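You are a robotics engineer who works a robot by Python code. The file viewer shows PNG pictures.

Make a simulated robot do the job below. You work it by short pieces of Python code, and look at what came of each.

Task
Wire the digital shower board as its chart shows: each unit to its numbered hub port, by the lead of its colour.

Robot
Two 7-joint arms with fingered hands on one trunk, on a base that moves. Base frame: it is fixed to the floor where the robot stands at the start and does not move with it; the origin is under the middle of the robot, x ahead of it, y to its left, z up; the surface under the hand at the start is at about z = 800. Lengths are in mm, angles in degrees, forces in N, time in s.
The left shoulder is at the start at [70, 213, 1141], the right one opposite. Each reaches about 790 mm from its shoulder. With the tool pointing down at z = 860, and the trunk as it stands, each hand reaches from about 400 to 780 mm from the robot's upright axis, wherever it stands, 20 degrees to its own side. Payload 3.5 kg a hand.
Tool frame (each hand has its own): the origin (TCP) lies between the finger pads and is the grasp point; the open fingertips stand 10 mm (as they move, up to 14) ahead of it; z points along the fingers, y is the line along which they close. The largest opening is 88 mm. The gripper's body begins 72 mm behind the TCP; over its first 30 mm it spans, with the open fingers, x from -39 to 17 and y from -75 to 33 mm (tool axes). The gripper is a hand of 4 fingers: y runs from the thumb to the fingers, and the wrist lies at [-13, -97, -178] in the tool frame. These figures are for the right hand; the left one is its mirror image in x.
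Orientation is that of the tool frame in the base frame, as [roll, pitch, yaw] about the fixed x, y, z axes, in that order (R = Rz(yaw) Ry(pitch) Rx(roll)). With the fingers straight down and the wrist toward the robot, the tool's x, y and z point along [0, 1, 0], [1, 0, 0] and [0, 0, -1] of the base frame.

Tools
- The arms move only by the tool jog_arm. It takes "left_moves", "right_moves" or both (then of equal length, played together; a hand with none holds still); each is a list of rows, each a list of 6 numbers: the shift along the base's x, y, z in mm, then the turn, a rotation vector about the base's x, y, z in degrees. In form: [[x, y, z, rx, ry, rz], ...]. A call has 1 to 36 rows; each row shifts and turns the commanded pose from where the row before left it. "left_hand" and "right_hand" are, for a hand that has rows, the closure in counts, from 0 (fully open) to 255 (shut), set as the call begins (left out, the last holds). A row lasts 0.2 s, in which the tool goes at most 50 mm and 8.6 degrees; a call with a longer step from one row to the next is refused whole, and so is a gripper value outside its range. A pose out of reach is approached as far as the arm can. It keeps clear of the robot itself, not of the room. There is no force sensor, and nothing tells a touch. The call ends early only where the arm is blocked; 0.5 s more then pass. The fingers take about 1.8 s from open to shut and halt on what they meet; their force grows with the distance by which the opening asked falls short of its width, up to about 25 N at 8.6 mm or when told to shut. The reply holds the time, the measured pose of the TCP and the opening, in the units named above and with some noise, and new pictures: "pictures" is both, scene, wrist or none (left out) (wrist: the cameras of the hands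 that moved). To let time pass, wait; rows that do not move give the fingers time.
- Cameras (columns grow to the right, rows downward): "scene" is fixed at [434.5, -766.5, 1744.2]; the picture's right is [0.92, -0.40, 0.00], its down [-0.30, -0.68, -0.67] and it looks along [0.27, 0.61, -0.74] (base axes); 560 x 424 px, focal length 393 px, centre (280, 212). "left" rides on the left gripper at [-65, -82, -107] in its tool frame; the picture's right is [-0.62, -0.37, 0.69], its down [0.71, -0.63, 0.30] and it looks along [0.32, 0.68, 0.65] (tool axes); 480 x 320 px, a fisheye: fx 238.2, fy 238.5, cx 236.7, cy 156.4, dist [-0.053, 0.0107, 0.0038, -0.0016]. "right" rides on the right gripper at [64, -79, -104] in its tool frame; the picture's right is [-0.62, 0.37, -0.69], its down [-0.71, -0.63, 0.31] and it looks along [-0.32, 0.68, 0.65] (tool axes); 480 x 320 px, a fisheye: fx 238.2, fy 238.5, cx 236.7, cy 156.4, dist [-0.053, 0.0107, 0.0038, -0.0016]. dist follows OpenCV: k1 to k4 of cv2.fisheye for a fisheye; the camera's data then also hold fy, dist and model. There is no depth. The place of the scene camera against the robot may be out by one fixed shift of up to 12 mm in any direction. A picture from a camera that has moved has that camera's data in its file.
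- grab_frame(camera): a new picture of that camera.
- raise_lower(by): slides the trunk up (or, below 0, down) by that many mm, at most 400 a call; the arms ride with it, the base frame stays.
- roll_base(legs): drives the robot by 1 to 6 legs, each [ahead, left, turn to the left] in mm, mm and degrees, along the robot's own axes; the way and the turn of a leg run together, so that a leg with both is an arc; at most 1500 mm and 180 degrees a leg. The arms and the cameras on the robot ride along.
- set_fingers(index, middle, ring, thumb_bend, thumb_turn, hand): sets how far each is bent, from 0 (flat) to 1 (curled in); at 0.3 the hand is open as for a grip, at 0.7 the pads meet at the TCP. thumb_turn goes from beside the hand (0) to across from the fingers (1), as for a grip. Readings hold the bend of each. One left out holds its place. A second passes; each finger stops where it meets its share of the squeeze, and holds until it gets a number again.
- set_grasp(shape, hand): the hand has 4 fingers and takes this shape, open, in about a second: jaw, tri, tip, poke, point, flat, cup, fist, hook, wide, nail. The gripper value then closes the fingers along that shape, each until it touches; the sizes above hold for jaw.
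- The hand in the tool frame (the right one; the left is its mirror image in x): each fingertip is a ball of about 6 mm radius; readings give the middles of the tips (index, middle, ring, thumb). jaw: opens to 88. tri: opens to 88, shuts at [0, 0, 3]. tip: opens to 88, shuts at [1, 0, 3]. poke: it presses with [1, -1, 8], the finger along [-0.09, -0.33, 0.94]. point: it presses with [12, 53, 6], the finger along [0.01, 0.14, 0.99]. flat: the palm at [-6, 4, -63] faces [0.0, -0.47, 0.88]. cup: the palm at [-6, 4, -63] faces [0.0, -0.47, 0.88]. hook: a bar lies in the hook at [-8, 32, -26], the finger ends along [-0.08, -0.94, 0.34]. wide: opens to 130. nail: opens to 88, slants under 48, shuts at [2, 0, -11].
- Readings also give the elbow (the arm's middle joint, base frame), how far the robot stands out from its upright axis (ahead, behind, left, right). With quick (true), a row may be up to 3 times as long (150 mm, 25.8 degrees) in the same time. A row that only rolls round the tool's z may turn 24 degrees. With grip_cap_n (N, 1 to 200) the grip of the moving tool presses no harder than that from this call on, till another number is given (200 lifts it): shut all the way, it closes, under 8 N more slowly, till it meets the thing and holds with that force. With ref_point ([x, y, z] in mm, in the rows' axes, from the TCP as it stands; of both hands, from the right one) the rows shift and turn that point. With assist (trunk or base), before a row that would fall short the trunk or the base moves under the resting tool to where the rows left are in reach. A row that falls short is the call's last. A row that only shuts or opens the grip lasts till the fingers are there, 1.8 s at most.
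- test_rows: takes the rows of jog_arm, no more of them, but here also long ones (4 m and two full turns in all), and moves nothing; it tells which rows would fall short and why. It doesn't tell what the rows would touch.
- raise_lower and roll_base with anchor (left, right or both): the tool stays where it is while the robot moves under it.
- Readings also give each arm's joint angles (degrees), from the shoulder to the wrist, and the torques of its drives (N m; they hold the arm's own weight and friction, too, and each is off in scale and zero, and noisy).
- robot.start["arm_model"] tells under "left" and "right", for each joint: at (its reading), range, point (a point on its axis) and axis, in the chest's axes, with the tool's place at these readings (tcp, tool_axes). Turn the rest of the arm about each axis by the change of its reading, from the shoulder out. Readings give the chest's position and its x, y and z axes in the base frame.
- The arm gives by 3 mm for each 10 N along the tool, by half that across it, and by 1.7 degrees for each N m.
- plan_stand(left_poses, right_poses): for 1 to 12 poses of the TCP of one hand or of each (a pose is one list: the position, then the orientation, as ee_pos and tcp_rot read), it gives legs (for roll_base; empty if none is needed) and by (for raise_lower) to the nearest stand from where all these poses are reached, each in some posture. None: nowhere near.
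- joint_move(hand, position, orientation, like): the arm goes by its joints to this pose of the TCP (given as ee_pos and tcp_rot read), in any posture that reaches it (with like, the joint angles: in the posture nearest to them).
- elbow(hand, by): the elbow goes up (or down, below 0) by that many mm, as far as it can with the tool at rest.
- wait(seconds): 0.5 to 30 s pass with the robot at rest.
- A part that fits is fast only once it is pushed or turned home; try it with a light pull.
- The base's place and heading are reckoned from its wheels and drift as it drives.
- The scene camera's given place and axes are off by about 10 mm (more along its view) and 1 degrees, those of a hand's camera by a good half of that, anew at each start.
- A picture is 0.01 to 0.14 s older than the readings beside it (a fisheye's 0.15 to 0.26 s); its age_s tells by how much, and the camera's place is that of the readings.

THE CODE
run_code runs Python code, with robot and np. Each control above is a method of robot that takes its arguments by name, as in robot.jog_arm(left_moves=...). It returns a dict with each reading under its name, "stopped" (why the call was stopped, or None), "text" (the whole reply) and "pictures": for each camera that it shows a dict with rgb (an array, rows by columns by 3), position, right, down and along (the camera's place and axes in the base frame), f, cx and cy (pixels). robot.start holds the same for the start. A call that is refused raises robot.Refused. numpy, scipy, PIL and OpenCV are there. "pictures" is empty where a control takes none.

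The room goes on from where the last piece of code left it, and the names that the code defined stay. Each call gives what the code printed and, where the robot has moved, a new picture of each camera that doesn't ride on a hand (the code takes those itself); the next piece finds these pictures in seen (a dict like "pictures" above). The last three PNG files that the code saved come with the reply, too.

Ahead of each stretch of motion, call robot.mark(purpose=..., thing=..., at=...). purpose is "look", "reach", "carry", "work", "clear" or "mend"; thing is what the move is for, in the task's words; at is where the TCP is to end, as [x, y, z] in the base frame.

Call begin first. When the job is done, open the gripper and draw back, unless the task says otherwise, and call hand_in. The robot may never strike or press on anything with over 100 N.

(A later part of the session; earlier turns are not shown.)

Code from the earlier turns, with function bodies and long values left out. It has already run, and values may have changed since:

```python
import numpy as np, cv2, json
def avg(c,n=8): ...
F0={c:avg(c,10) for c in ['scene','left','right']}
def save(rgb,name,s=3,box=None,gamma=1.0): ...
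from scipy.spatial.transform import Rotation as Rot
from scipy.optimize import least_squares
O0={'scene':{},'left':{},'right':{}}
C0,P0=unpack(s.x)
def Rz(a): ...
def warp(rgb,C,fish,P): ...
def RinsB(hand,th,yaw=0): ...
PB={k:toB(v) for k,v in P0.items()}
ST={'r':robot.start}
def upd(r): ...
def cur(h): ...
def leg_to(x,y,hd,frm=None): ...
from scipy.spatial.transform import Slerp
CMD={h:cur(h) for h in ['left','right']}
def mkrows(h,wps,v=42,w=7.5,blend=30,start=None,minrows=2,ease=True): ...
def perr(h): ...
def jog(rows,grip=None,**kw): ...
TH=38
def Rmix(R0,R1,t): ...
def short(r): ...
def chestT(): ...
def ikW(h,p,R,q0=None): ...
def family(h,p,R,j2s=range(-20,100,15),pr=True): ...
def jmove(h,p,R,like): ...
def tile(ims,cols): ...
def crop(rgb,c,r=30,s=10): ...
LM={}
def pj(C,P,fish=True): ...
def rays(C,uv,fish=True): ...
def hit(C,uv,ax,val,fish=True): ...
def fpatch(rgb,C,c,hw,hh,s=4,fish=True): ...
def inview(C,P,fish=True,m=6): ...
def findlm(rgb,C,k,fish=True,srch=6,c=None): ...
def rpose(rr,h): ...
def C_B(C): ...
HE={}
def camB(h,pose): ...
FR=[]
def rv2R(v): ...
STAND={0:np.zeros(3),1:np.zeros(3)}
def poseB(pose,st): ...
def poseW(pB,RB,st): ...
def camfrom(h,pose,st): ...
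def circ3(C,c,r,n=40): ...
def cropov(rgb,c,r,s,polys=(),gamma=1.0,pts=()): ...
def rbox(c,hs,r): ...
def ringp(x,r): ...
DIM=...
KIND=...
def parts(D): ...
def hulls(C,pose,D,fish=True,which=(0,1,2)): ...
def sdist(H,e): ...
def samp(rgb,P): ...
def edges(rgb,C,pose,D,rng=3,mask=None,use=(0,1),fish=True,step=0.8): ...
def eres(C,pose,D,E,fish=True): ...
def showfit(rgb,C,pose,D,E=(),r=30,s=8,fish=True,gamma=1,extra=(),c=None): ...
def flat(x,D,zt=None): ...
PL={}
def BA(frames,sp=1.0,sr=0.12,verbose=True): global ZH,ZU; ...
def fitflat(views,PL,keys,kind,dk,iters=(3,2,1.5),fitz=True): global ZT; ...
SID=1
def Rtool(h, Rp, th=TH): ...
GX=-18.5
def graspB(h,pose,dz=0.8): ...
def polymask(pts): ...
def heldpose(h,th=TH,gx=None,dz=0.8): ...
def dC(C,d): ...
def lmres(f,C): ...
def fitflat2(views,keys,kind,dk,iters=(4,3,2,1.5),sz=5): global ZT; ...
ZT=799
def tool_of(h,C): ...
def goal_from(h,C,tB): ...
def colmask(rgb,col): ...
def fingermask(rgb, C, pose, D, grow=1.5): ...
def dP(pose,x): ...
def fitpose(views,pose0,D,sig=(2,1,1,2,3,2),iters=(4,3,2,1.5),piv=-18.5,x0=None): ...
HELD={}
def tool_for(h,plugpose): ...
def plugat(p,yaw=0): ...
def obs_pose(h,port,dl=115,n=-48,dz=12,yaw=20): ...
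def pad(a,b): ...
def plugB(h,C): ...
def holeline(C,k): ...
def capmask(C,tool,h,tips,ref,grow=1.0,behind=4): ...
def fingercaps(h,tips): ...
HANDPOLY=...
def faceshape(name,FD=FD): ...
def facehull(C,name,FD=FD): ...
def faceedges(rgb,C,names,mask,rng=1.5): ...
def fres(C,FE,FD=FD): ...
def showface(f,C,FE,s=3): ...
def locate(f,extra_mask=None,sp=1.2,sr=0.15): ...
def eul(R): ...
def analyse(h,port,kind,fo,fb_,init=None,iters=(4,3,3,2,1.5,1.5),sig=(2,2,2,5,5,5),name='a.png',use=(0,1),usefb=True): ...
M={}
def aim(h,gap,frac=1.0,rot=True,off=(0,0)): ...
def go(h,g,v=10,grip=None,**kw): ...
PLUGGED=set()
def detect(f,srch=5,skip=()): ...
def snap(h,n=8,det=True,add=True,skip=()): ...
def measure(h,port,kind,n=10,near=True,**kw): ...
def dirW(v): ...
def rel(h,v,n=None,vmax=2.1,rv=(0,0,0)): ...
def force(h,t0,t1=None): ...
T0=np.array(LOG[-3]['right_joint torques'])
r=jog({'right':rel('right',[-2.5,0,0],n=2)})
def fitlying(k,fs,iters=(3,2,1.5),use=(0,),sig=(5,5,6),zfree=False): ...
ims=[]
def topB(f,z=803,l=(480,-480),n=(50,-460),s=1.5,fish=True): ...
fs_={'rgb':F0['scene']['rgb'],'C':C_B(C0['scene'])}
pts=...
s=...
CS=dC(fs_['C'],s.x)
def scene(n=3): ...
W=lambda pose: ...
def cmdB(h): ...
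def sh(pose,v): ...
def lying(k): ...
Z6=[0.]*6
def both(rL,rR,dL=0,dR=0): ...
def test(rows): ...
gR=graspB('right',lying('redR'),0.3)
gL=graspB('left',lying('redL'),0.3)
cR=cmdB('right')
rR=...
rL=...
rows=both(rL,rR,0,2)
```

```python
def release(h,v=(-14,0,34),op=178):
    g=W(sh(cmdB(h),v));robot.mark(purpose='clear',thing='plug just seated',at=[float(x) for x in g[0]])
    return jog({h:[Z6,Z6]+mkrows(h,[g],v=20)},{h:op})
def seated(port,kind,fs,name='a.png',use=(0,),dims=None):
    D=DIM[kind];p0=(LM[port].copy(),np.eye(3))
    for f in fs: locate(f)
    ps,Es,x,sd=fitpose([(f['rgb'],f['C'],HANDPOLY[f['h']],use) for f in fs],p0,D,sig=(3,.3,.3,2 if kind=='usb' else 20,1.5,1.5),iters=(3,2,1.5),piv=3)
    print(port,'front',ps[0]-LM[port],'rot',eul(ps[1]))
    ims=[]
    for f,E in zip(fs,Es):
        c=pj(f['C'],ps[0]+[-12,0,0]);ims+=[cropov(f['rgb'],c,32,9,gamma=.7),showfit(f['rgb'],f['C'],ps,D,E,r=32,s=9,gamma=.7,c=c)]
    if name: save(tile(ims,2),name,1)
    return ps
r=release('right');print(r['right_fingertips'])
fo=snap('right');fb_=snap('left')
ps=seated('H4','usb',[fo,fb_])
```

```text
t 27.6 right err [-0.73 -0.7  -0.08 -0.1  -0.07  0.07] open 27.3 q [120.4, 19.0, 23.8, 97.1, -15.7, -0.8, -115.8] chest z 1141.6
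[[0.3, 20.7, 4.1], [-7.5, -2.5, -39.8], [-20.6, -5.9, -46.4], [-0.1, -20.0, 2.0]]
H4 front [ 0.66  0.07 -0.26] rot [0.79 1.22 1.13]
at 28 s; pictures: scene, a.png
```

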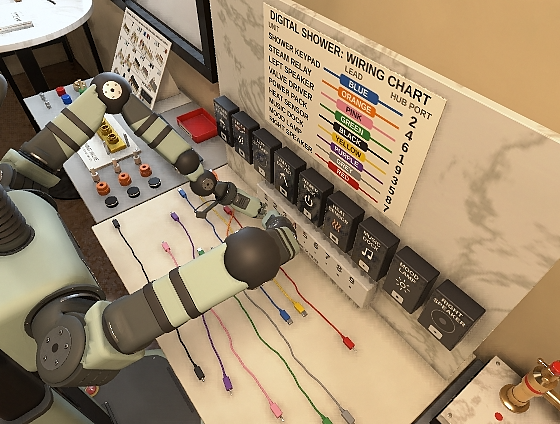

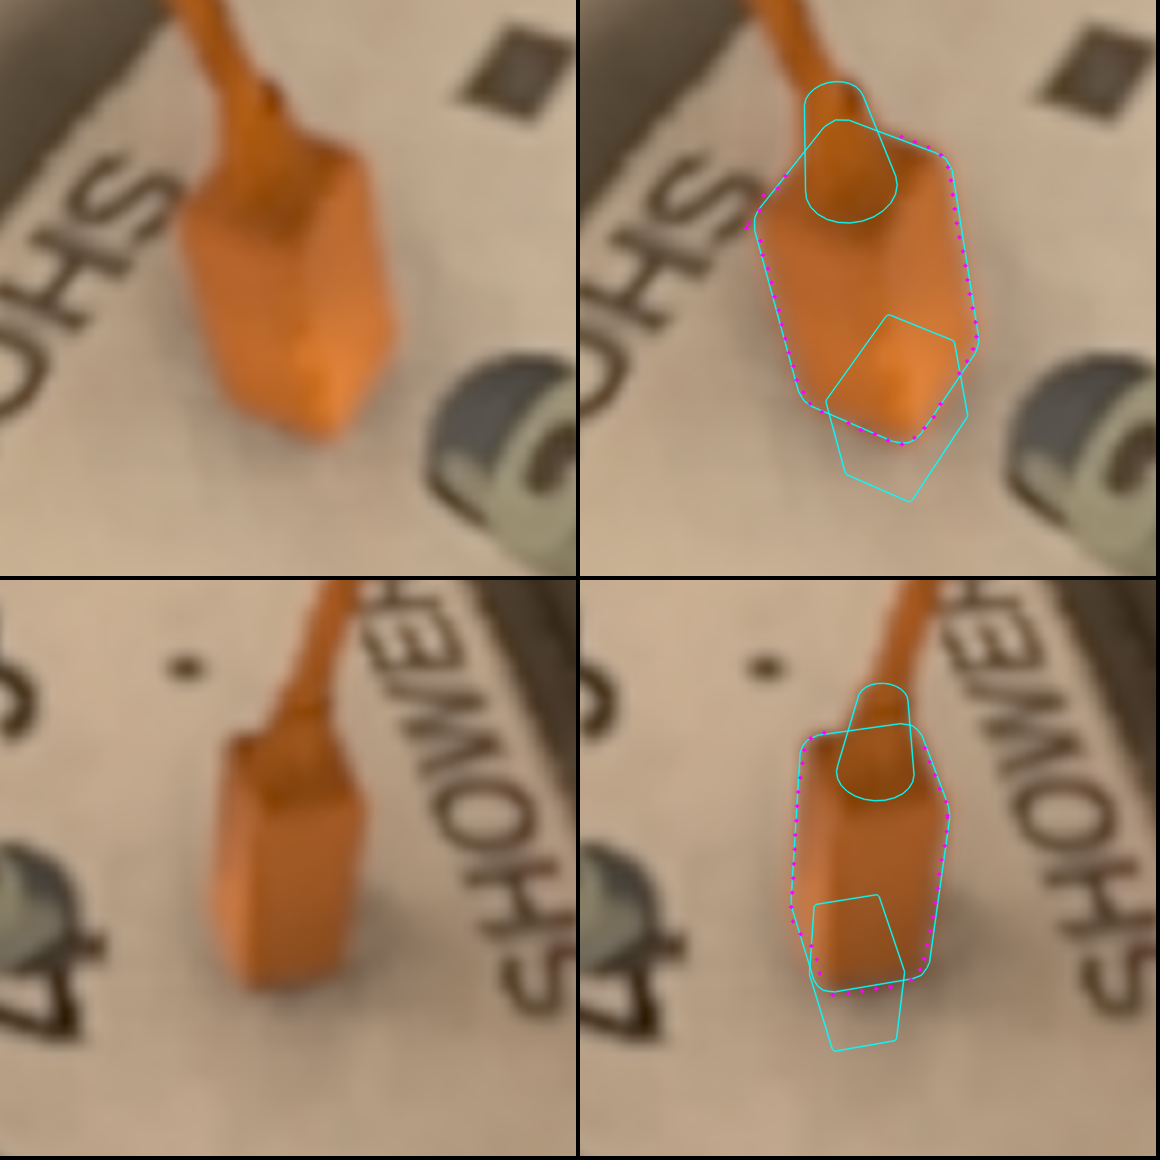

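```python
rR=mkrows('right',[W((np.array([-100,-90,920.]),RinsB('right',TH,-45))),W(sh(gR,[-8,10,65])),W(sh(gR,[0,0,22]))],v=36,blend=20)
rows=both(rL,rR)
if test(rows):
    robot.mark(purpose='reach',thing='red lead, both plugs',at=[float(v) for v in W(gR)[0]])
    r=jog(rows,{'left':182,'right':178});print(r['left_fingertips'],r['right_fingertips'])
    def look_lying(h,k,n=8,iters=(5,4,3,2,1.5),use=(0,),zfree=False):
        f=snap(h,n);locate(f);tool=tool_of(h,f['C'])
        f['mask']=capmask(f['C'],tool,h,f['tips'],np.array([0,0,-1e4]),grow=1,behind=1e9)[0]|HANDPOLY[h]
        old=PL[k].copy();ps,Es=fitlying(k,[f],iters=iters,use=use,zfree=zfree)
        print(k,PL[k],'moved',PL[k]-old[:3],'z',ps[0][2].round(2),'cam d',f['d'],list(f['obs']),[(n,len(e)) for n,e in f['FE']])
        f['im']=showfit(f['rgb'],f['C'],ps,DIM[KIND[k[:-1]]],Es[0],r=50,s=7,gamma=.8);return f
    fL=look_lying('left','redL');fR=look_lying('right','redR')
    save(tile([fL['im'],fR['im']],2),'a.png',1);save(np.hstack([fL['rgb'],fR['rgb']]),'b.png',1.7)
```

```text
16 rows: ['every row is in reach']
t 31.4 left err [-1.68 -1.19  0.45  0.   -0.    0.08] open 25.7 q [107.0, -6.7, 36.0, 88.4, 70.0, 19.0, -6.7] chest z 1138.4
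t 31.4 right err [-0.35 -1.26  1.05  0.    0.    0.08] open 27.3 q [115.2, 20.4, 17.3, 100.0, 44.7, 33.2, -27.7] chest z 1138.4
[[0.4, 19.1, 2.7], [6.7, -2.7, -39.3], [21.3, -6.7, -46.0], [0.5, -19.0, 1.5]] [[0.3, 20.7, 4.1], [-7.5, -2.5, -39.8], [-20.6, -5.9, -46.4], [-0.1, -20.0, 2.0]]
redL [-80.21 296.36  89.53] moved [-0.71  0.97 -0.75] z 805.23 cam d [ 0.23 -1.58  0.2  -0.   -0.01 -0.1 ] ['H1', 'D1'] [('H1', 59), ('U2p', 17), ('U3p', 56)]
redR [ -78.4  -283.11  -89.08] moved [ 0.02 -0.18  0.13] z 805.23 cam d [ 0.59 -0.87 -1.79 -0.03  0.07 -0.05] ['U7', 'H9', 'D9'] [('H9', 28), ('U7p', 100)]
at 31 s; pictures: scene, a.png, b.png
```

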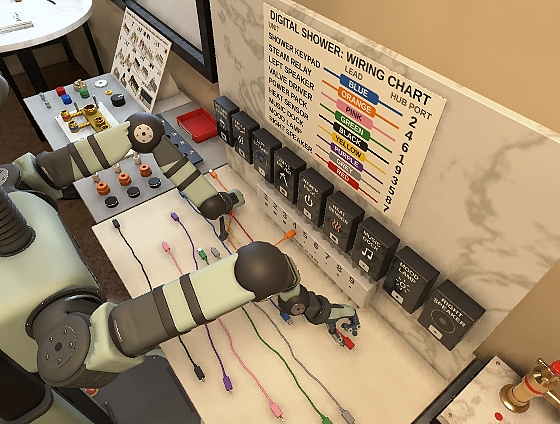

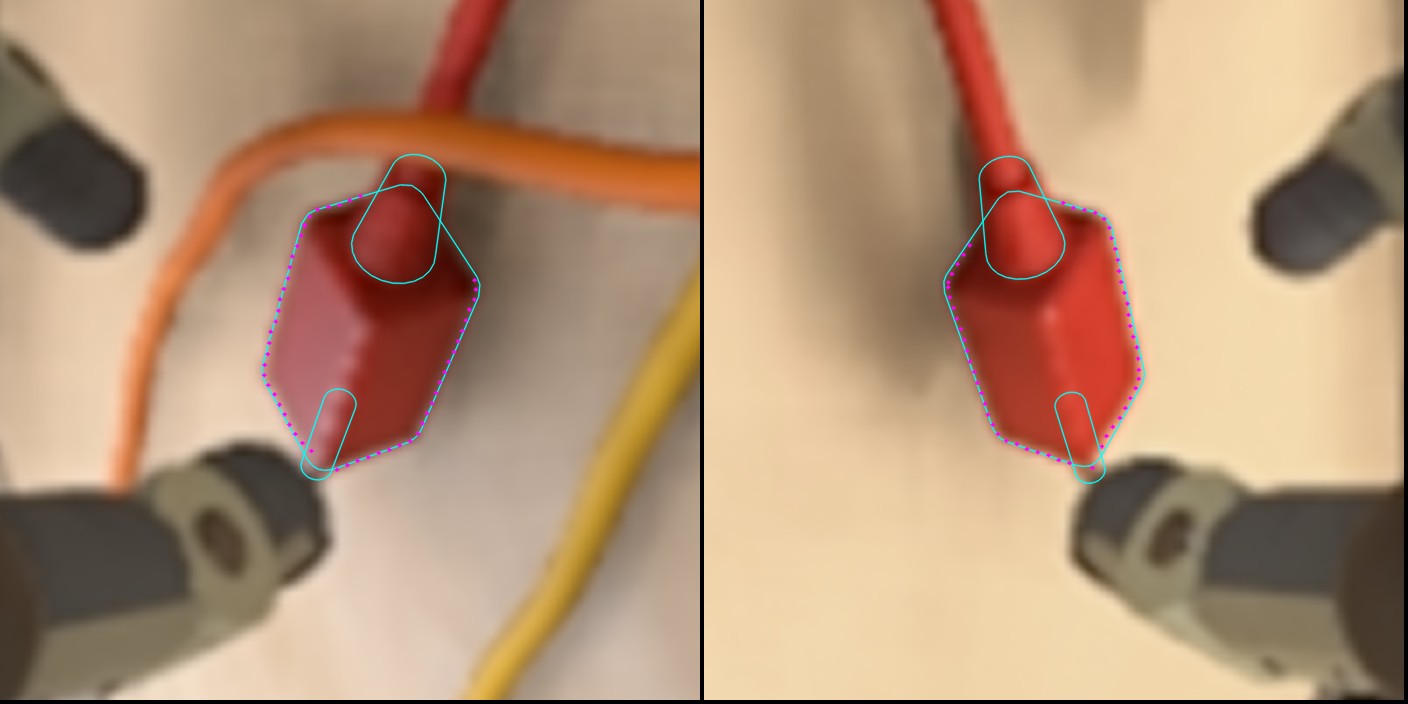

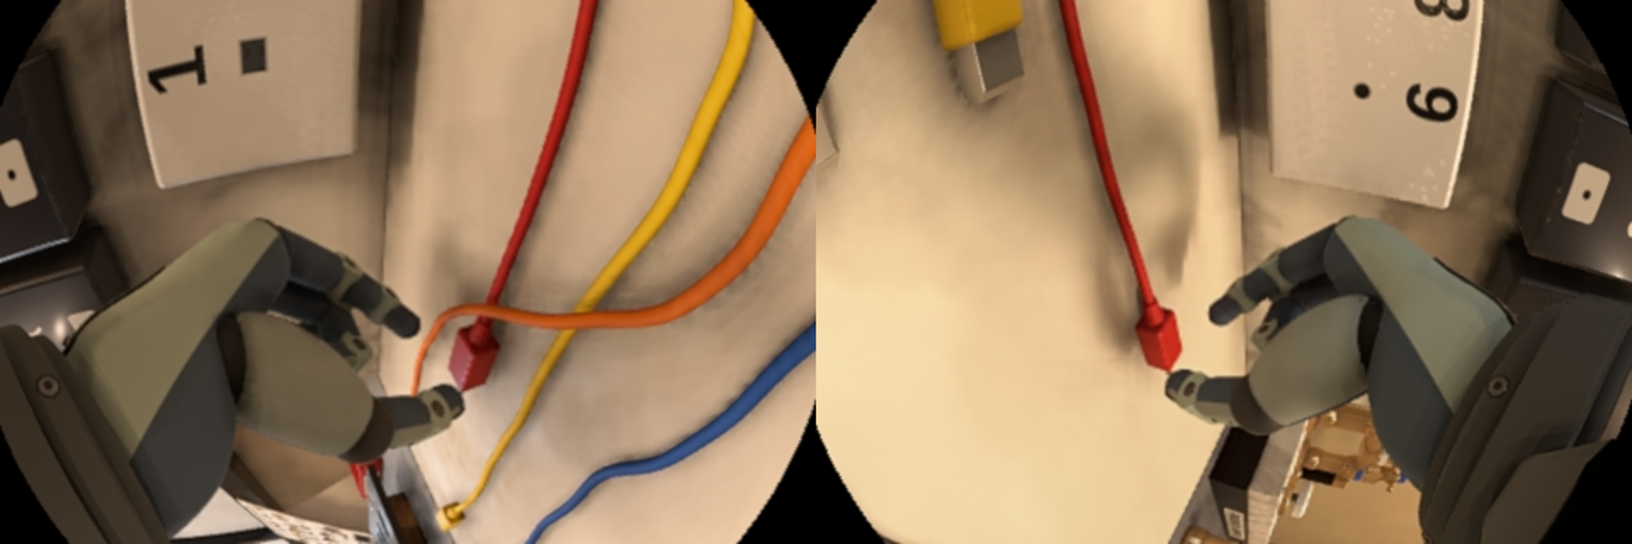

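```python
PINCH=np.array([0,0,3.2])
gR=graspB('right',lying('redR'),0.2);gL=sh(graspB('left',lying('redL'),0.2),[-1.5,0,0])
aL=goal_from('left',fL['C'],gL);aR=goal_from('right',fR['C'],gR);print(aL[0]-CMD['left'][0],aR[0]-CMD['right'][0])
r=jog(both(mkrows('left',[aL],v=9),mkrows('right',[aR],v=9)),{'left':192});print(r['left_fingertips'])
fa=snap('left',4,add=False);fb=snap('right',4,add=False)
save(tile([crop(fa['rgb'],(262,215),50,7),crop(fb['rgb'],(228,205),50,7)],2),'a.png',1,gamma=.8)
```

```text
[ -2.49   2.88 -22.75] [ -1.37   1.57 -21.36]
t 32.9 left err [-1.19 -1.87  1.19  0.11 -0.07  0.46] open 20.8 q [103.3, -7.4, 34.0, 86.2, 68.3, 21.0, -6.6] chest z 1140.8
t 32.9 right err [-0.68  0.37  1.1   0.03 -0.25 -0.07] open 26.8 q [110.5, 20.2, 18.7, 97.3, 44.7, 35.2, -27.5] chest z 1140.8
[[0.2, 15.8, 3.0], [6.7, -2.7, -39.3], [21.3, -5.8, -46.5], [0.8, -17.7, 3.4]]
at 33 s; pictures: scene, a.png
```

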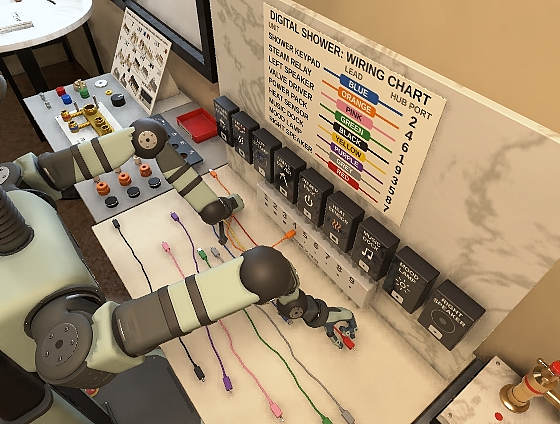

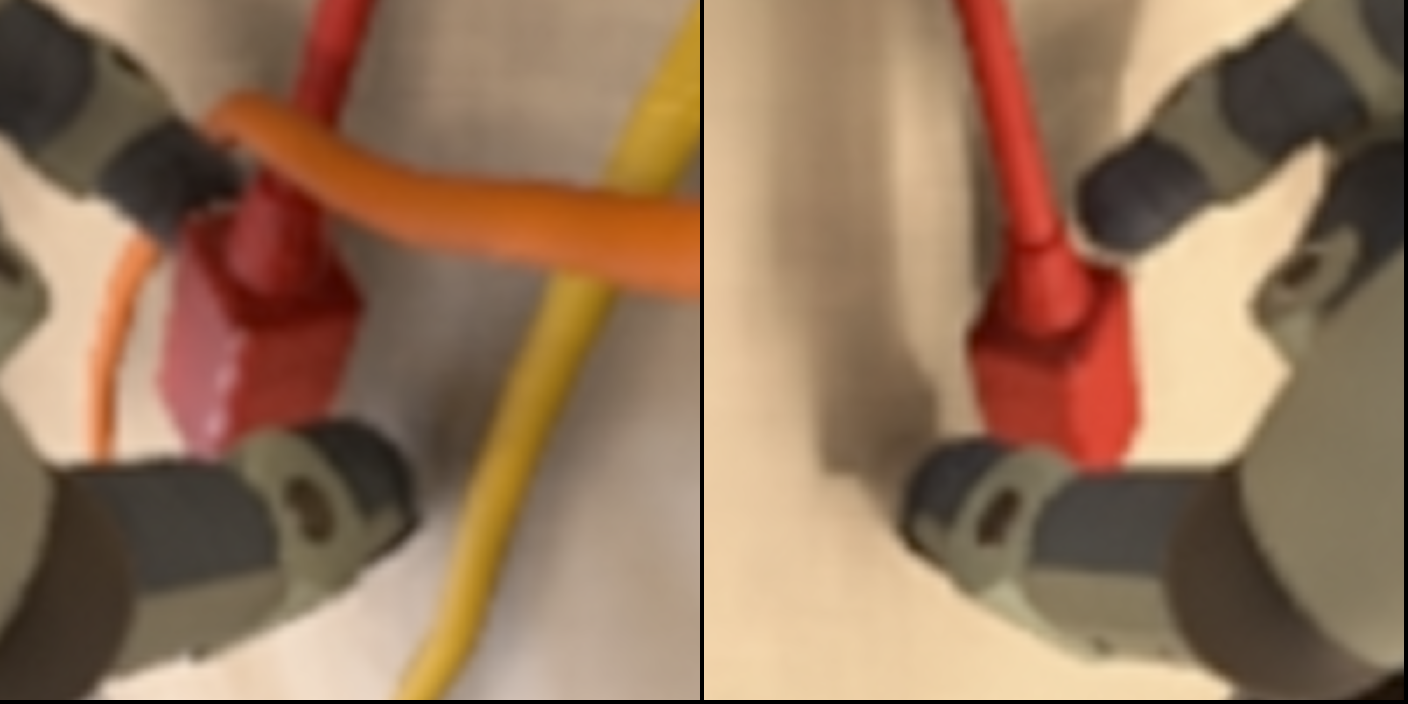

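```python
def inhand(h,f,kind,sig=(2,2,2,.7,.7,.7),iters=(4,3,2,1.5),p0=None):
    Rt=RinsB(h,TH,0).T
    if p0 is None: p0=(PINCH-Rt@[GX,0,0],Rt)
    m=capmask(HE[h],(np.zeros(3),np.eye(3)),h,f['tips'],PINCH,grow=.8)[0]
    ps,Es,x,sd=fitpose([(f['rgb'],HE[h],m,(0,))],p0,DIM[kind],sig=sig,iters=iters)
    return ps,x,sd,showfit(f['rgb'],HE[h],ps,DIM[kind],Es[0],r=36,s=9,gamma=.8)
for h,f in(('left',fa),('right',fb)):
    locate(f);t=tool_of(h,f['C']);k='red'+h[0].upper();pl=lying(k)
    print(h,'pinch in plug frame',pl[1].T@(t[0]+t[1]@PINCH-pl[0]),'| by plug outline',inhand(h,f,'jack')[1:3])
r=jog({'left':[Z6],'right':[Z6]},{'left':255,'right':255},grip_cap_n=14);print(r['left_fingertips'],r['right_fingertips'])
ims=[]
for h in('left','right'):
    f=snap(h,6,add=False);ps,x,sd,im=inhand(h,f,'jack',sig=(1.5,1,1.5,2,2,2));HELD[h]=ps;print(h,x,sd);ims.append(im)
save(tile(ims,2),'a.png',1)
```

```text
left pinch in plug frame [-18.95   1.32   1.55] | by plug outline (array([-0.29, -1.73, -1.02,  5.36, -1.97,  0.04]), array([0.77, 0.54, 0.33, 1.22, 0.38, 0.57]))
right pinch in plug frame [-20.78   0.36   0.87] | by plug outline (array([-0.9 , -1.85, -0.1 , -9.69, -0.22, -0.05]), array([1.2 , 0.91, 0.55, 1.43, 0.39, 0.64]))
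t 33.6 left err [ 0.91 -1.67  3.69  0.16 -0.3   0.38] open 4.8 q [103.4, -7.4, 33.9, 86.1, 68.4, 21.1, -6.5] chest z 1140.9
t 33.6 right err [ 1.12 -0.13  1.6  -0.15 -0.37 -0.21] open 10.6 q [110.5, 20.2, 18.7, 97.2, 44.7, 35.3, -27.5] chest z 1140.9
[[0.2, 13.6, 4.9], [6.7, -2.7, -39.3], [21.3, -5.8, -46.5], [0.3, -11.8, 3.2]] [[-0.3, 12.9, 4.5], [-7.5, -2.5, -39.8], [-20.6, -5.9, -46.4], [-0.1, -13.5, 2.6]]
left [ 0.34 -2.46 -1.47  4.73 -2.11  0.22] [0.97 0.74 0.44 1.6  0.74 1.38]
right [ 4.1   0.39 -1.93 -3.1   1.17 -0.69] [1.04 0.83 0.48 1.42 1.12 1.92]
at 34 s; pictures: scene, a.png
```

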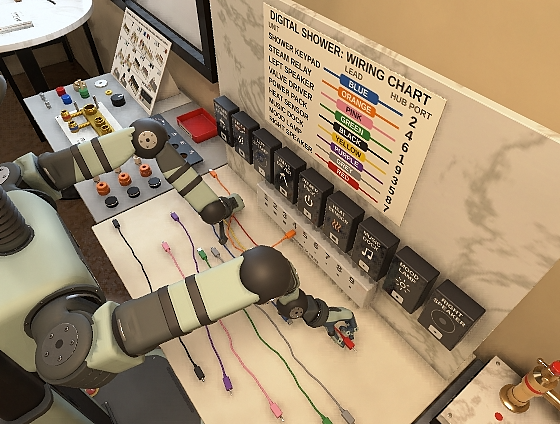

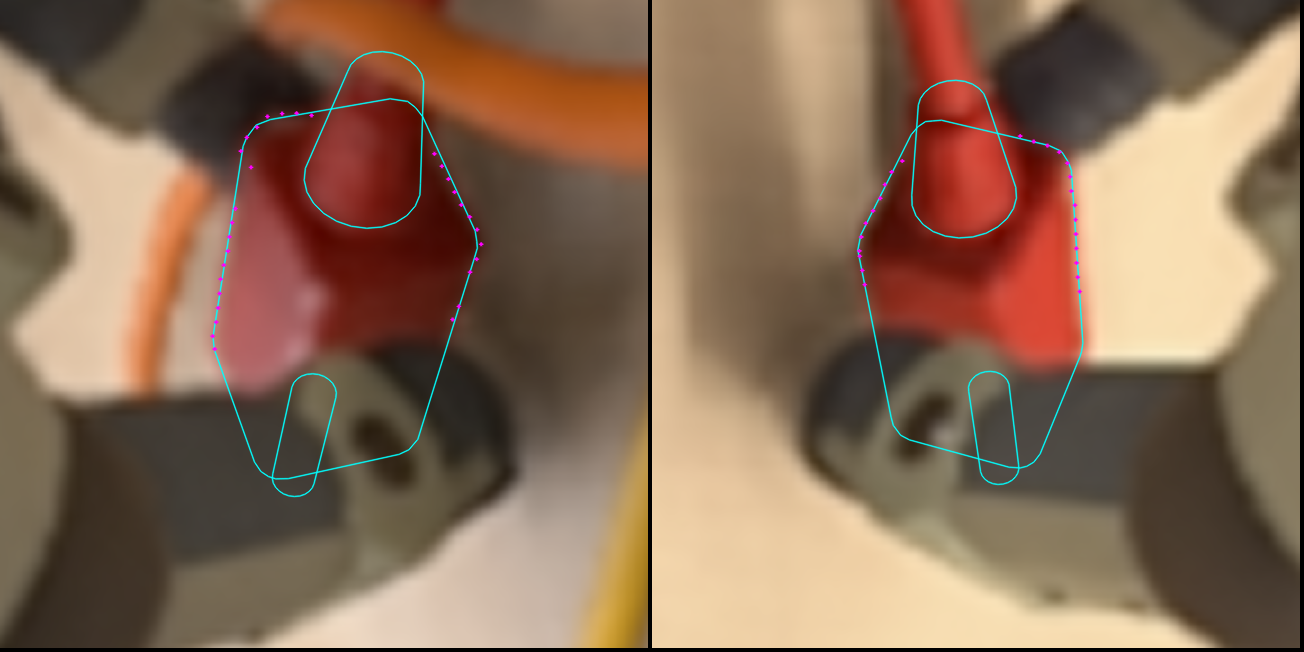

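```python
for f,h in((fa,'left'),(fb,'right')):
    f['mask']=capmask(f['C'],tool_of(h,f['C']),h,f['tips'],np.array([0,0,-1e4]),grow=1,behind=1e9)[0]|HANDPOLY[h]
for f in FR[:6]: locate(f)
FR[5]['mask']=None
zt0=ZT
Es=fitflat2([(fL,['redL'],True),(fR,['redR'],True),(fa,['redL'],True),(fb,['redR'],True),(FR[4],['redR'],True),(FR[5],['redR'],True),(FR[3],['redL','redR'],False),(FR[2],['redL','redR'],False),(FR[0],['redL','redR'],False)],['redL','redR'],'jack',['L','W','T','r'],iters=(2,1.5),sz=1)
ims=[showfit(f['rgb'],C,flat(PL[k],DIM['jack']),DIM['jack'],E,r=30,s=8,gamma=.7) for i,(f,C,k,E,near) in enumerate(Es[:6])]
save(tile(ims,3),'a.png',1)
ims=[cropov(f['rgb'],pj(f['C'],lying(k)[0]),12,20,[(H,(0,255,255)) for H in hulls(f['C'],lying(k),DIM[KIND[k[:-1]]])[:2]]) for f,k in[(FR[0],'redL'),(FR[0],'purpleL'),(FR[0],'pinkL'),(FR[3],'purpleR'),(FR[3],'pinkR'),(FR[3],'blackR')]]
save(tile(ims,3),'b.png',1)
```

```text
ZT 798.5600097477168 {'L': 27.77, 'W': 15.15, 'T': 13.07, 'r': 2.71, 'sl': 13.0, 'sw': 3.5, 'cl': 10.0, 'c0': 4.0, 'c1': 2.5} {'redL': array([-79.35, 295.46,  89.57]), 'redR': array([ -78.2 , -283.13,  -89.69])}
[[ 1.11  0.28 -0.13 -0.23 -0.08 -0.03]
 [ 0.21 -0.05 -0.04 -0.01 -0.01  0.01]
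 [ 0.8   0.    0.35 -0.59  0.   -0.03]
 [ 0.34 -0.13  0.17 -0.03  0.03  0.  ]
 [ 0.04  0.07  0.31 -0.01  0.08 -0.01]
 [-0.33  0.23  0.01 -0.11  0.03 -0.02]
 [ 0.01 -0.15  0.03 -0.01 -0.01  0.03]
 [ 0.19 -0.14  0.17  0.01  0.03  0.02]
 [ 0.07  0.12 -0.07 -0.01 -0.   -0.01]]
at 34 s; pictures: a.png, b.png
```

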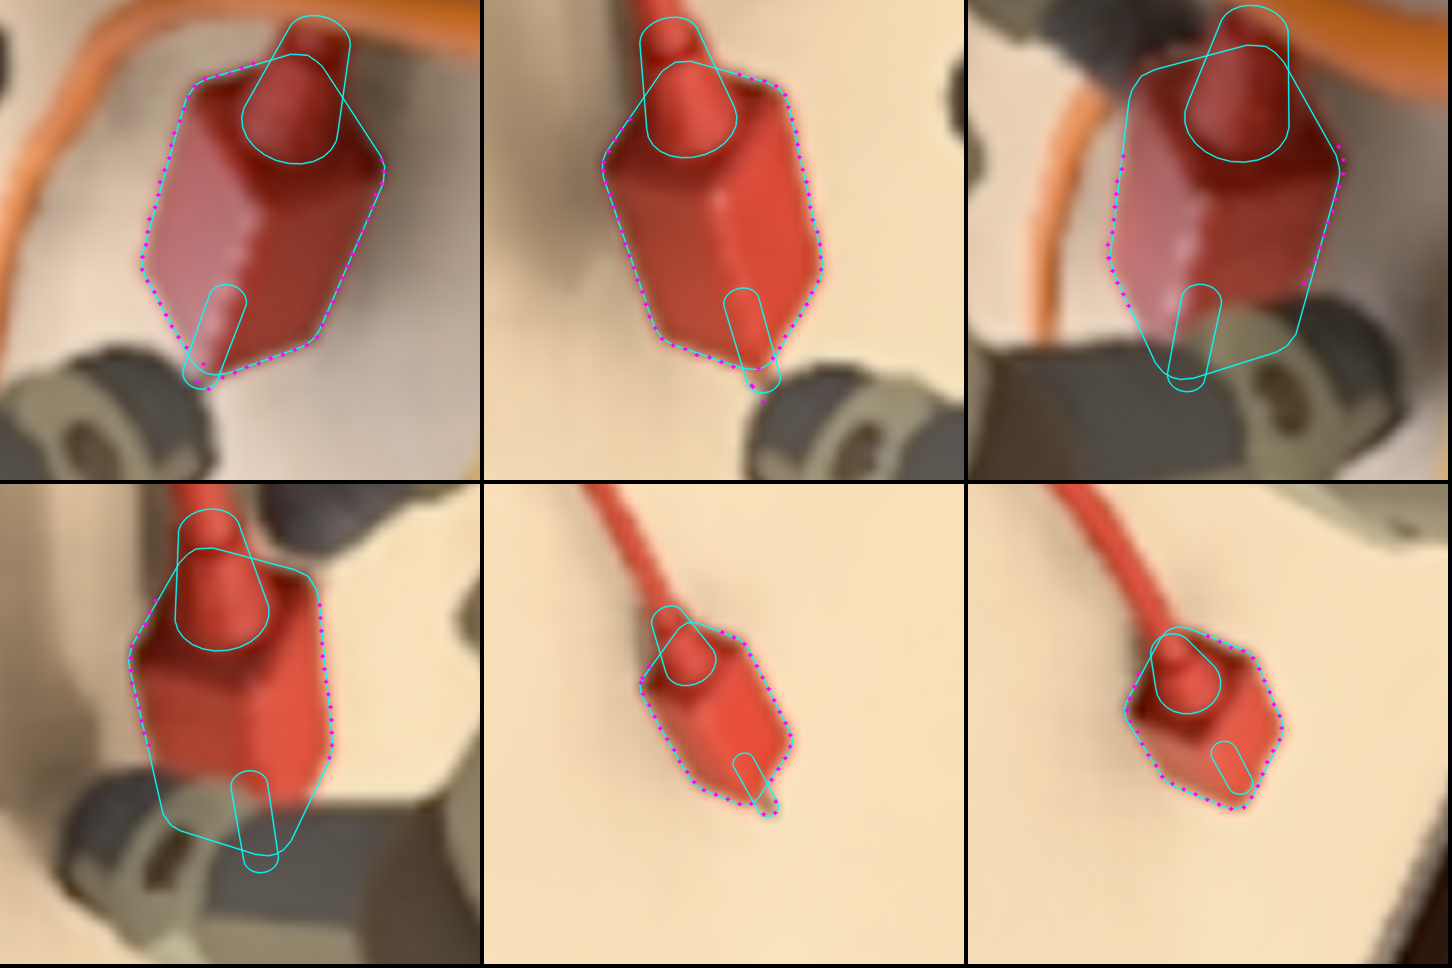

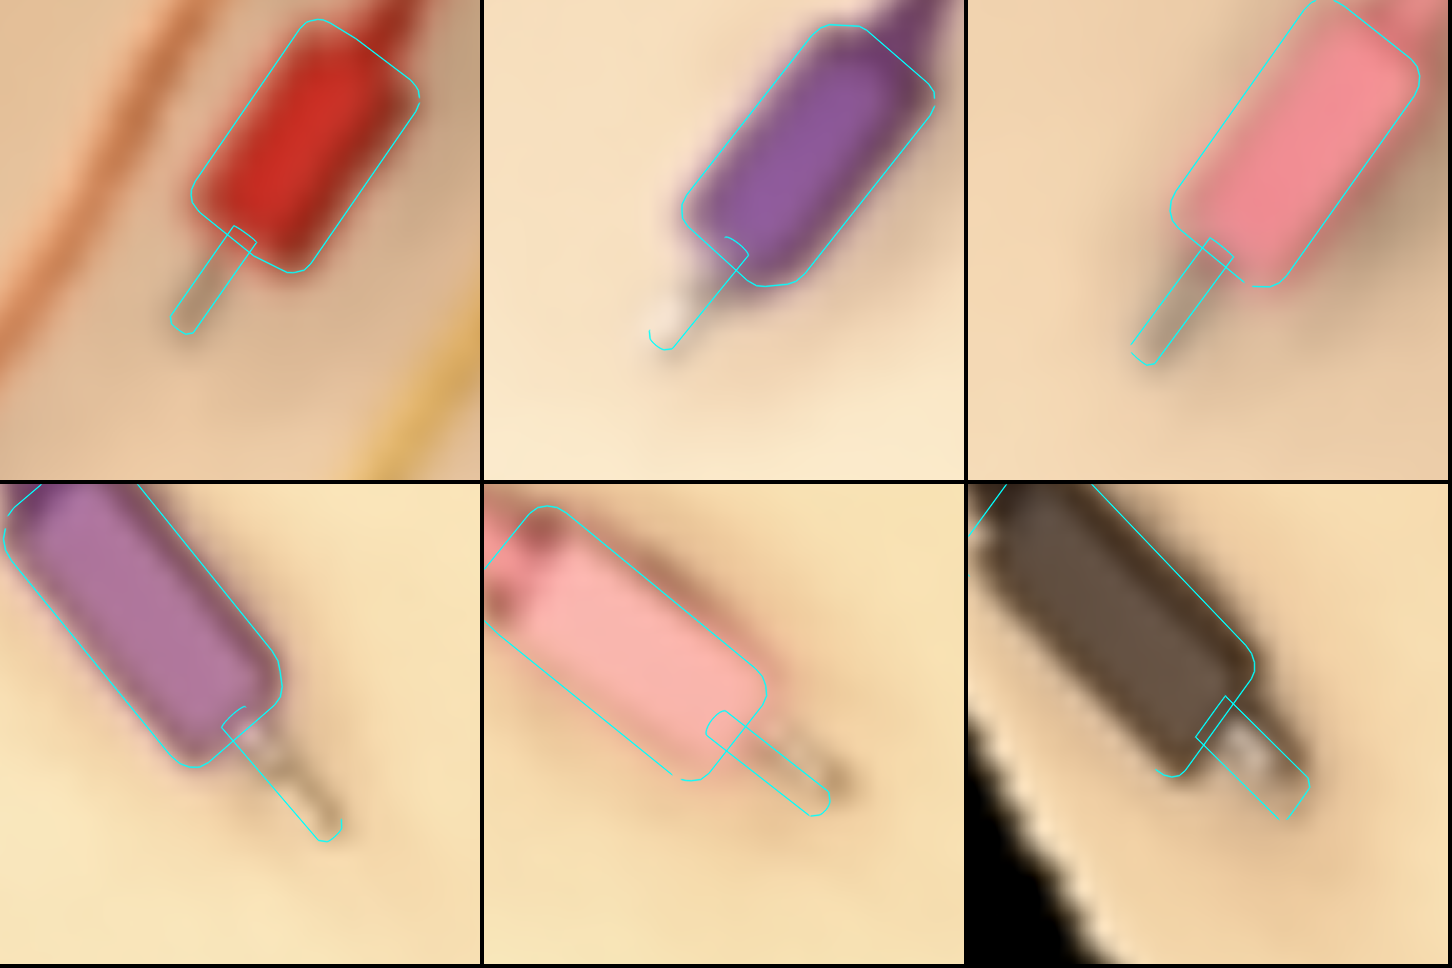

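```python
for kd in DIM: DIM[kd].update(L=27.9,W=15.05,T=13.1,r=2.5)
DIM['jack']['sl']=14;DIM['barrel']['sl']=9.5;ZT=798.6
def nomheld(h,dx=0,dz=-1.2):
    Rt=RinsB(h,TH,0).T;return PINCH-Rt@[GX-dx,0,-dz],Rt
HELD['left']=nomheld('left',.5,-1.8);HELD['right']=nomheld('right',2.5,-1.2)
def P_(h,p,yaw): return W(tool_for(h,plugat(p,yaw)))
z0=805
wl=[P_('left',[-82,295,z0+18],90),P_('left',[-190,288,z0+24],90),P_('left',[-265,262,z0+115],68)]
wr=[P_('right',[-84,-278,z0+62],-90),P_('right',[-150,-268,z0+88],-88),P_('right',[-195,-268,z0+135],-68)]
def sync(wl,wr,n=None,v=24,blend=15):
    """rows for both hands that pass matching waypoints together"""
    out={}
    pl=[CMD['left']]+wl;pr=[CMD['right']]+wr
    def cost(a,b): return max(np.linalg.norm(b[0]-a[0])/v,np.linalg.norm(eul(b[1]@a[1].T))/7)
    S=np.r_[0,np.cumsum([max(cost(pl[i],pl[i+1]),cost(pr[i],pr[i+1]),.3) for i in range(len(wl))])]
    n=2
    while True:
        sp=np.minimum(1,np.minimum((np.arange(n)+1)/2.2,(n-np.arange(n))/2.8))
        if sp.sum()>=S[-1]: break
        n+=1
    ss=np.minimum(np.r_[0,np.cumsum(sp)]/sp.sum()*S[-1],S[-1])
    for h,ps in(('left',pl),('right',pr)):
        P=np.array([p for p,R in ps]);sl=Slerp(S,Rot.from_matrix(np.array([R for p,R in ps])));Pq=[];Rq=[]
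        for s_ in ss:
            b=min(blend/v,s_,S[-1]-s_);t=np.clip(s_+np.linspace(-b,b,9),0,S[-1])
            Pq.append(np.array([np.interp(t,S,P[:,j]).mean() for j in range(3)]));Rq.append(sl(t).mean())
        out[h]=[[float(x) for x in np.r_[Pq[i+1]-Pq[i],np.degrees((Rq[i+1]*Rq[i].inv()).as_rotvec())]] for i in range(n)]
    return out
rows=sync(wl,wr)
if test(rows):
    robot.mark(purpose='carry',thing='red lead',at=[float(v) for v in wr[-1][0]])
    r=jog(rows);print(r['left_fingertips'],r['right_fingertips'])
    fL=snap('left',3,add=False);fR=snap('right',3,add=False)
    save(np.hstack([fL['rgb'],fR['rgb']]),'b.png',1.7);save(topB(scene(),fish=False),'a.png',1)
```

```text
14 rows: ['left hand would fall short: row 13, 14 (row 13: joint 4, 5 at its end (1 is at the shoulder); short by 14.0 mm and 2.0 degrees; the last pose is in reach with the trunk moved by 100.0 mm; with assist the robot looks for a place from which the rows are in reach']
at 34 s; pictures: scene
```

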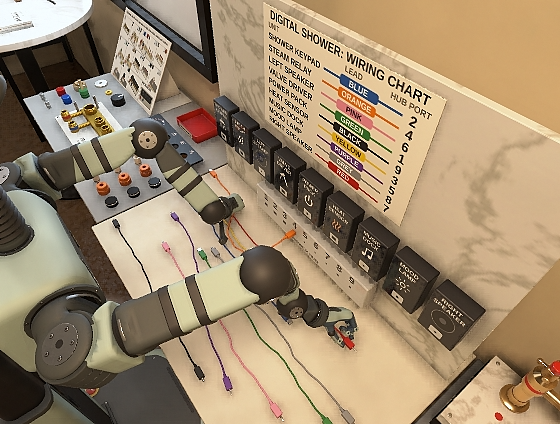

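```python
wl=[P_('left',[-82,295,z0+18],90),P_('left',[-188,288,z0+24],88),P_('left',[-215,258,z0+110],55)]
wr=[P_('right',[-84,-278,z0+62],-90),P_('right',[-150,-268,z0+88],-86),P_('right',[-175,-262,z0+135],-58)]
rows=sync(wl,wr)
if test(rows):
    robot.mark(purpose='carry',thing='red lead',at=[float(v) for v in wr[-1][0]])
    r=jog(rows);print(r['left_fingertips'],r['right_fingertips'])
    fL=snap('left',3,add=False);fR=snap('right',3,add=False)
    save(np.hstack([fL['rgb'],fR['rgb']]),'b.png',1.7);save(topB(scene(),fish=False),'a.png',1)
```

```text
14 rows: ['left hand would fall short: row 14 (row 14: joint 4 at its end (1 is at the shoulder); short by 6.0 mm and 2.0 degrees; the last pose is in reach with the trunk moved by 50.0 mm; with assist the robot looks for a place from which the rows are in reach)']
at 34 s; pictures: scene
```

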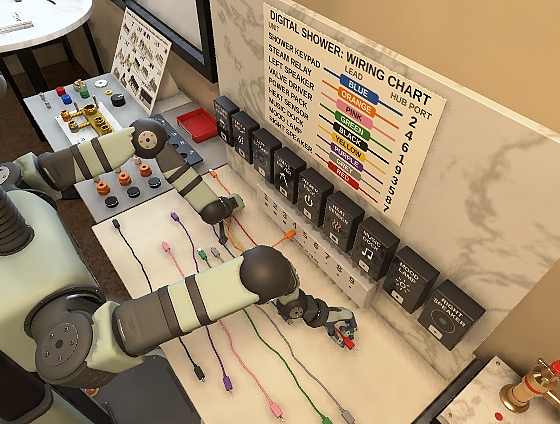

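```python
def resync(hs=('left','right')):
    pass
def trunk(by):
    c0=np.array(ST['r']['chest position']);r=upd(robot.raise_lower(by=by))
    for h in CMD: CMD[h]=(CMD[h][0]+[0,0,by],CMD[h][1])
    print('t',r['t'],'chest',r['chest position'],perr('left'),perr('right'));return r
wl=[P_('left',[-82,295,z0+18],90),P_('left',[-175,288,z0+22],88),P_('left',[-215,272,z0+36],72)]
wr=[P_('right',[-84,-278,z0+62],-90),P_('right',[-145,-268,z0+85],-86),P_('right',[-175,-272,z0+88],-72)]
rows=sync(wl,wr)
if test(rows):
    robot.mark(purpose='carry',thing='red lead',at=[float(v) for v in wr[-1][0]])
    r=jog(rows);print(r['left_fingertips'],r['right_fingertips'])
    fL=snap('left',3,add=False);fR=snap('right',3,add=False)
    save(np.hstack([fL['rgb'],fR['rgb']]),'b.png',1.7);save(topB(scene(),fish=False),'a.png',1)
```

```text
11 rows: ['every row is in reach']
t 36.4 left err [-0.28 -1.15  1.18  0.1  -0.01  0.17] open 4.3 q [115.7, -19.2, 37.4, 130.6, 78.3, 30.4, 28.6] chest z 1140.3
t 36.4 right err [ 1.64  1.3  -1.02 -0.2   0.34 -0.04] open 8.0 q [139.2, 38.8, 9.0, 134.6, 35.5, 49.8, -51.7] chest z 1140.3
[[-0.7, 11.3, 3.7], [6.9, -1.9, -49.4], [20.7, -3.8, -54.8], [1.4, -12.5, 2.9]] [[-0.4, 10.5, 3.1], [-7.1, -1.9, -49.4], [-21.5, -4.3, -55.1], [0.2, -13.2, 1.3]]
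at 36 s; pictures: scene, b.png, a.png
```

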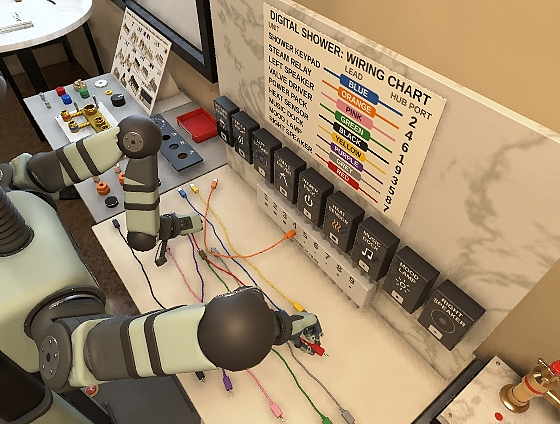

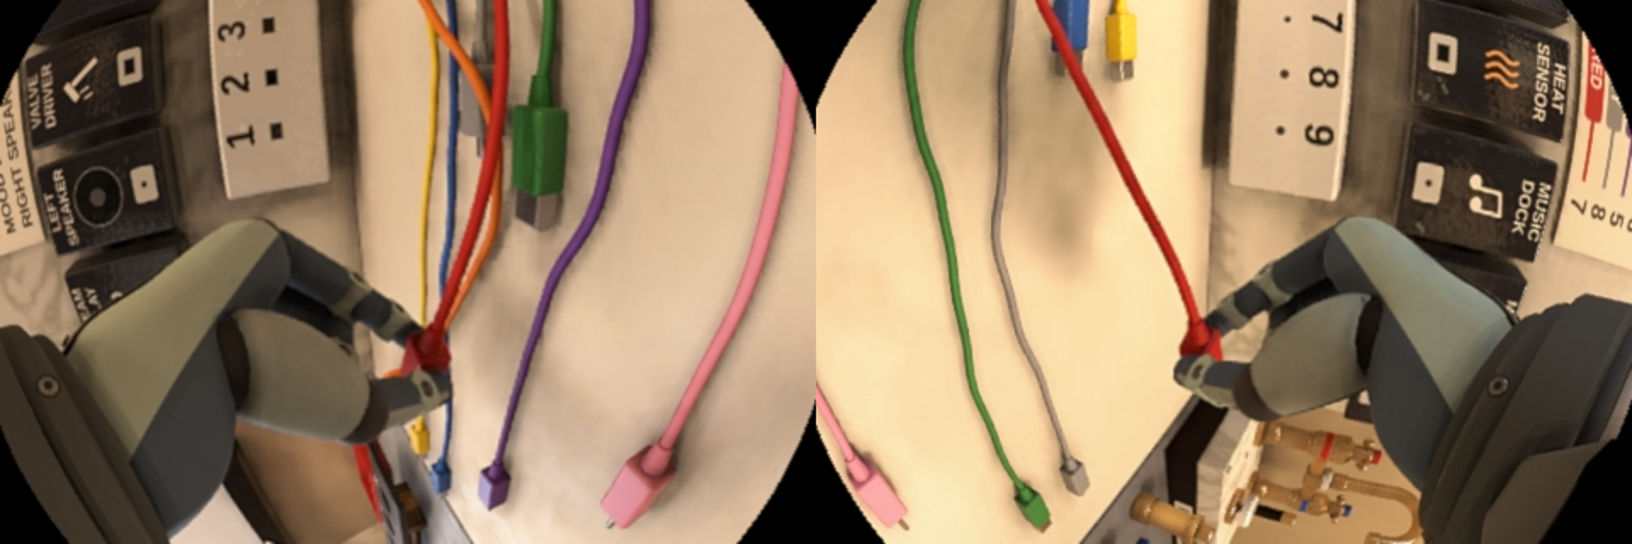

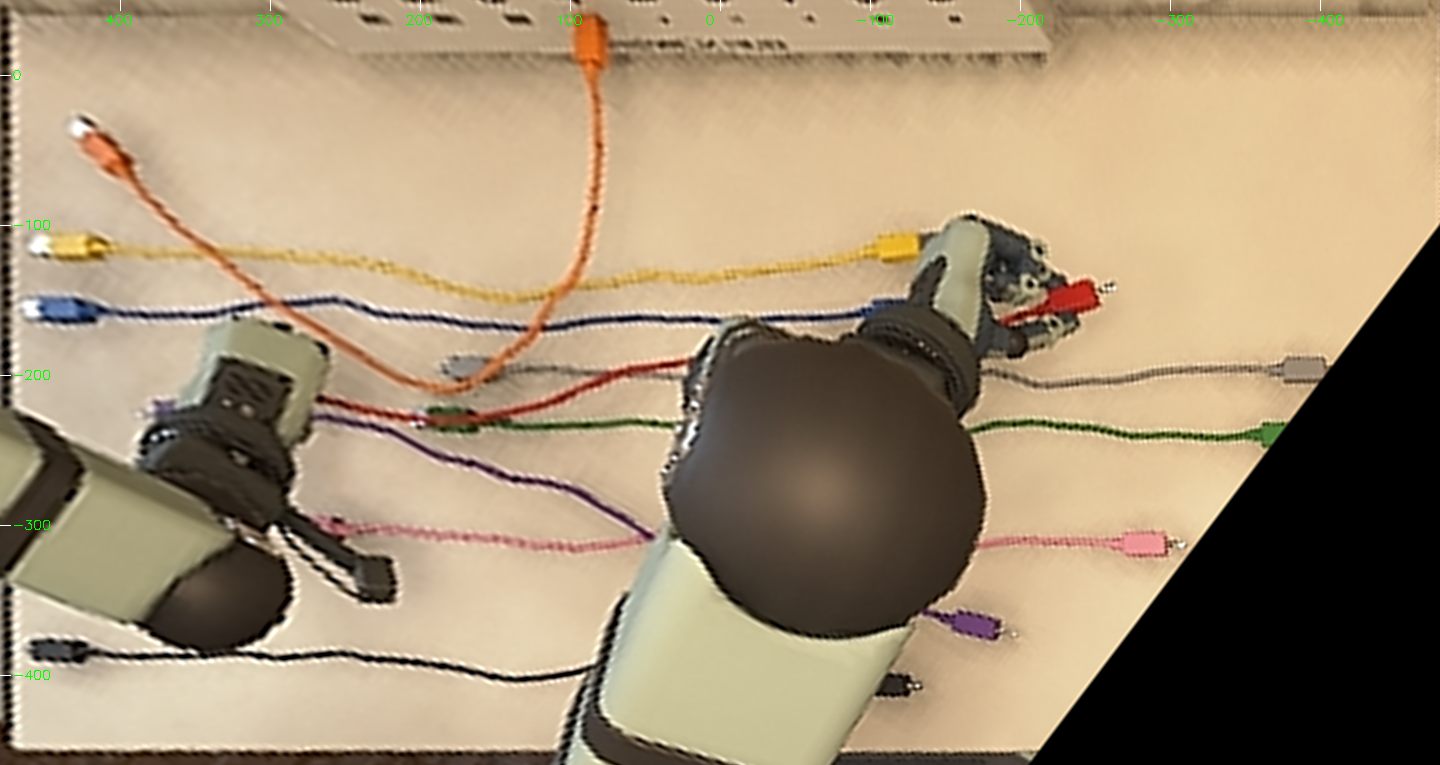

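```python
def baseB():
    x,y,hd=ST['r']['robot x, y, heading'];p,R=poseB((np.array([x,y,0.]),Rz(hd)),SID);return np.array([p[0],p[1],eul(R)[2]])
def roll(n,l,hd=0,via=None):
    global SID
    b0=np.array(ST['r']['robot x, y, heading']);legs=[];frm=tuple(b0)
    for (n_,l_,h_) in ([via] if via else [])+[(n,l,hd)]:
        p,R=poseW([n_,l_,0],Rz(h_),SID);t=(p[0],p[1],eul(R)[2]);legs.append(leg_to(*t,frm));frm=t
    r=upd(robot.roll_base(legs=legs));b1=np.array(r['robot x, y, heading'])
    A=Rz(b1[2]-b0[2])
    for h in CMD: CMD[h]=(A@(CMD[h][0]-[b0[0],b0[1],0])+[b1[0],b1[1],0],A@CMD[h][1])
    STAND[SID+1]=STAND[SID].copy();SID+=1
    print('t',r['t'],'legs',np.round(legs,1),'base',baseB(),perr('left'),perr('right'));return r
def restand(n=4,fs=None):
    """re-find the board after a drive, from both hand cameras"""
    fs=fs or [snap(h,n,det=False) for h in('left','right')]
    for srch,w in((13,8),(4,2)):
        for f in fs: f['C']=camfrom(f['h'],f['pose'],SID);detect(f,srch)
        s0=STAND[SID].copy();bp=np.array(ST['r']['robot x, y, heading'])
        def rs(x):
            STAND[SID]=x[:3];out=[]
            for i,f in enumerate(fs): out.append(lmres(f,dC(camfrom(f['h'],f['pose'],SID),np.r_[x[3+3*i:6+3*i],0,0,0]))*.4)
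            return np.concatenate(out+[(x[:3]-s0)/[20,20,.7],x[3:]/1.0])
        s=least_squares(rs,np.r_[s0,np.zeros(3*len(fs))],loss='cauchy',f_scale=w);STAND[SID]=s.x[:3].copy()
    for f in fs: f['C']=camfrom(f['h'],f['pose'],SID);locate(f);FR.append(f)
    print('stand',STAND[SID],'from',STAND[SID-1],'res',np.abs(s.fun).max().round(1),[list(f['obs']) for f in fs],'base',baseB());return fs
print(baseB())
robot.mark(purpose='carry',thing='red lead to the right speaker',at=[float(v) for v in W((LM['U9']+[-45,0,0],np.eye(3)))[0]])
trunk(100)
roll(-620,-165)
fs=restand()
save(np.hstack([f['rgb'] for f in fs]),'b.png',1.7)
```

```text
[-627.41  103.72    0.57]
t 38.2 chest [154.4, -214.4, 1241.6] [ 0.72 -1.05  1.18  0.01  0.08  0.33] [-0.26 -0.1  -2.32  0.06  0.49 -0.14]
t 40.5 legs [[   6.1 -268.8   -0.6]] base [-619.06 -152.9    -0.13] [-0.89  2.22  0.58 -0.09  0.09  0.43] [ 1.03  3.33 -1.12 -0.08  0.14  0.24]
stand [  1.9  -16.9    0.03] from [ 3.82 -8.23  0.2 ] res 0.9 [['H5', 'D5', 'H6', 'D6', 'U6', 'H7', 'H8', 'D8', 'H9', 'D9'], ['U9']] base [-621.38 -159.82   -0.29]
at 41 s; pictures: scene, b.png
```

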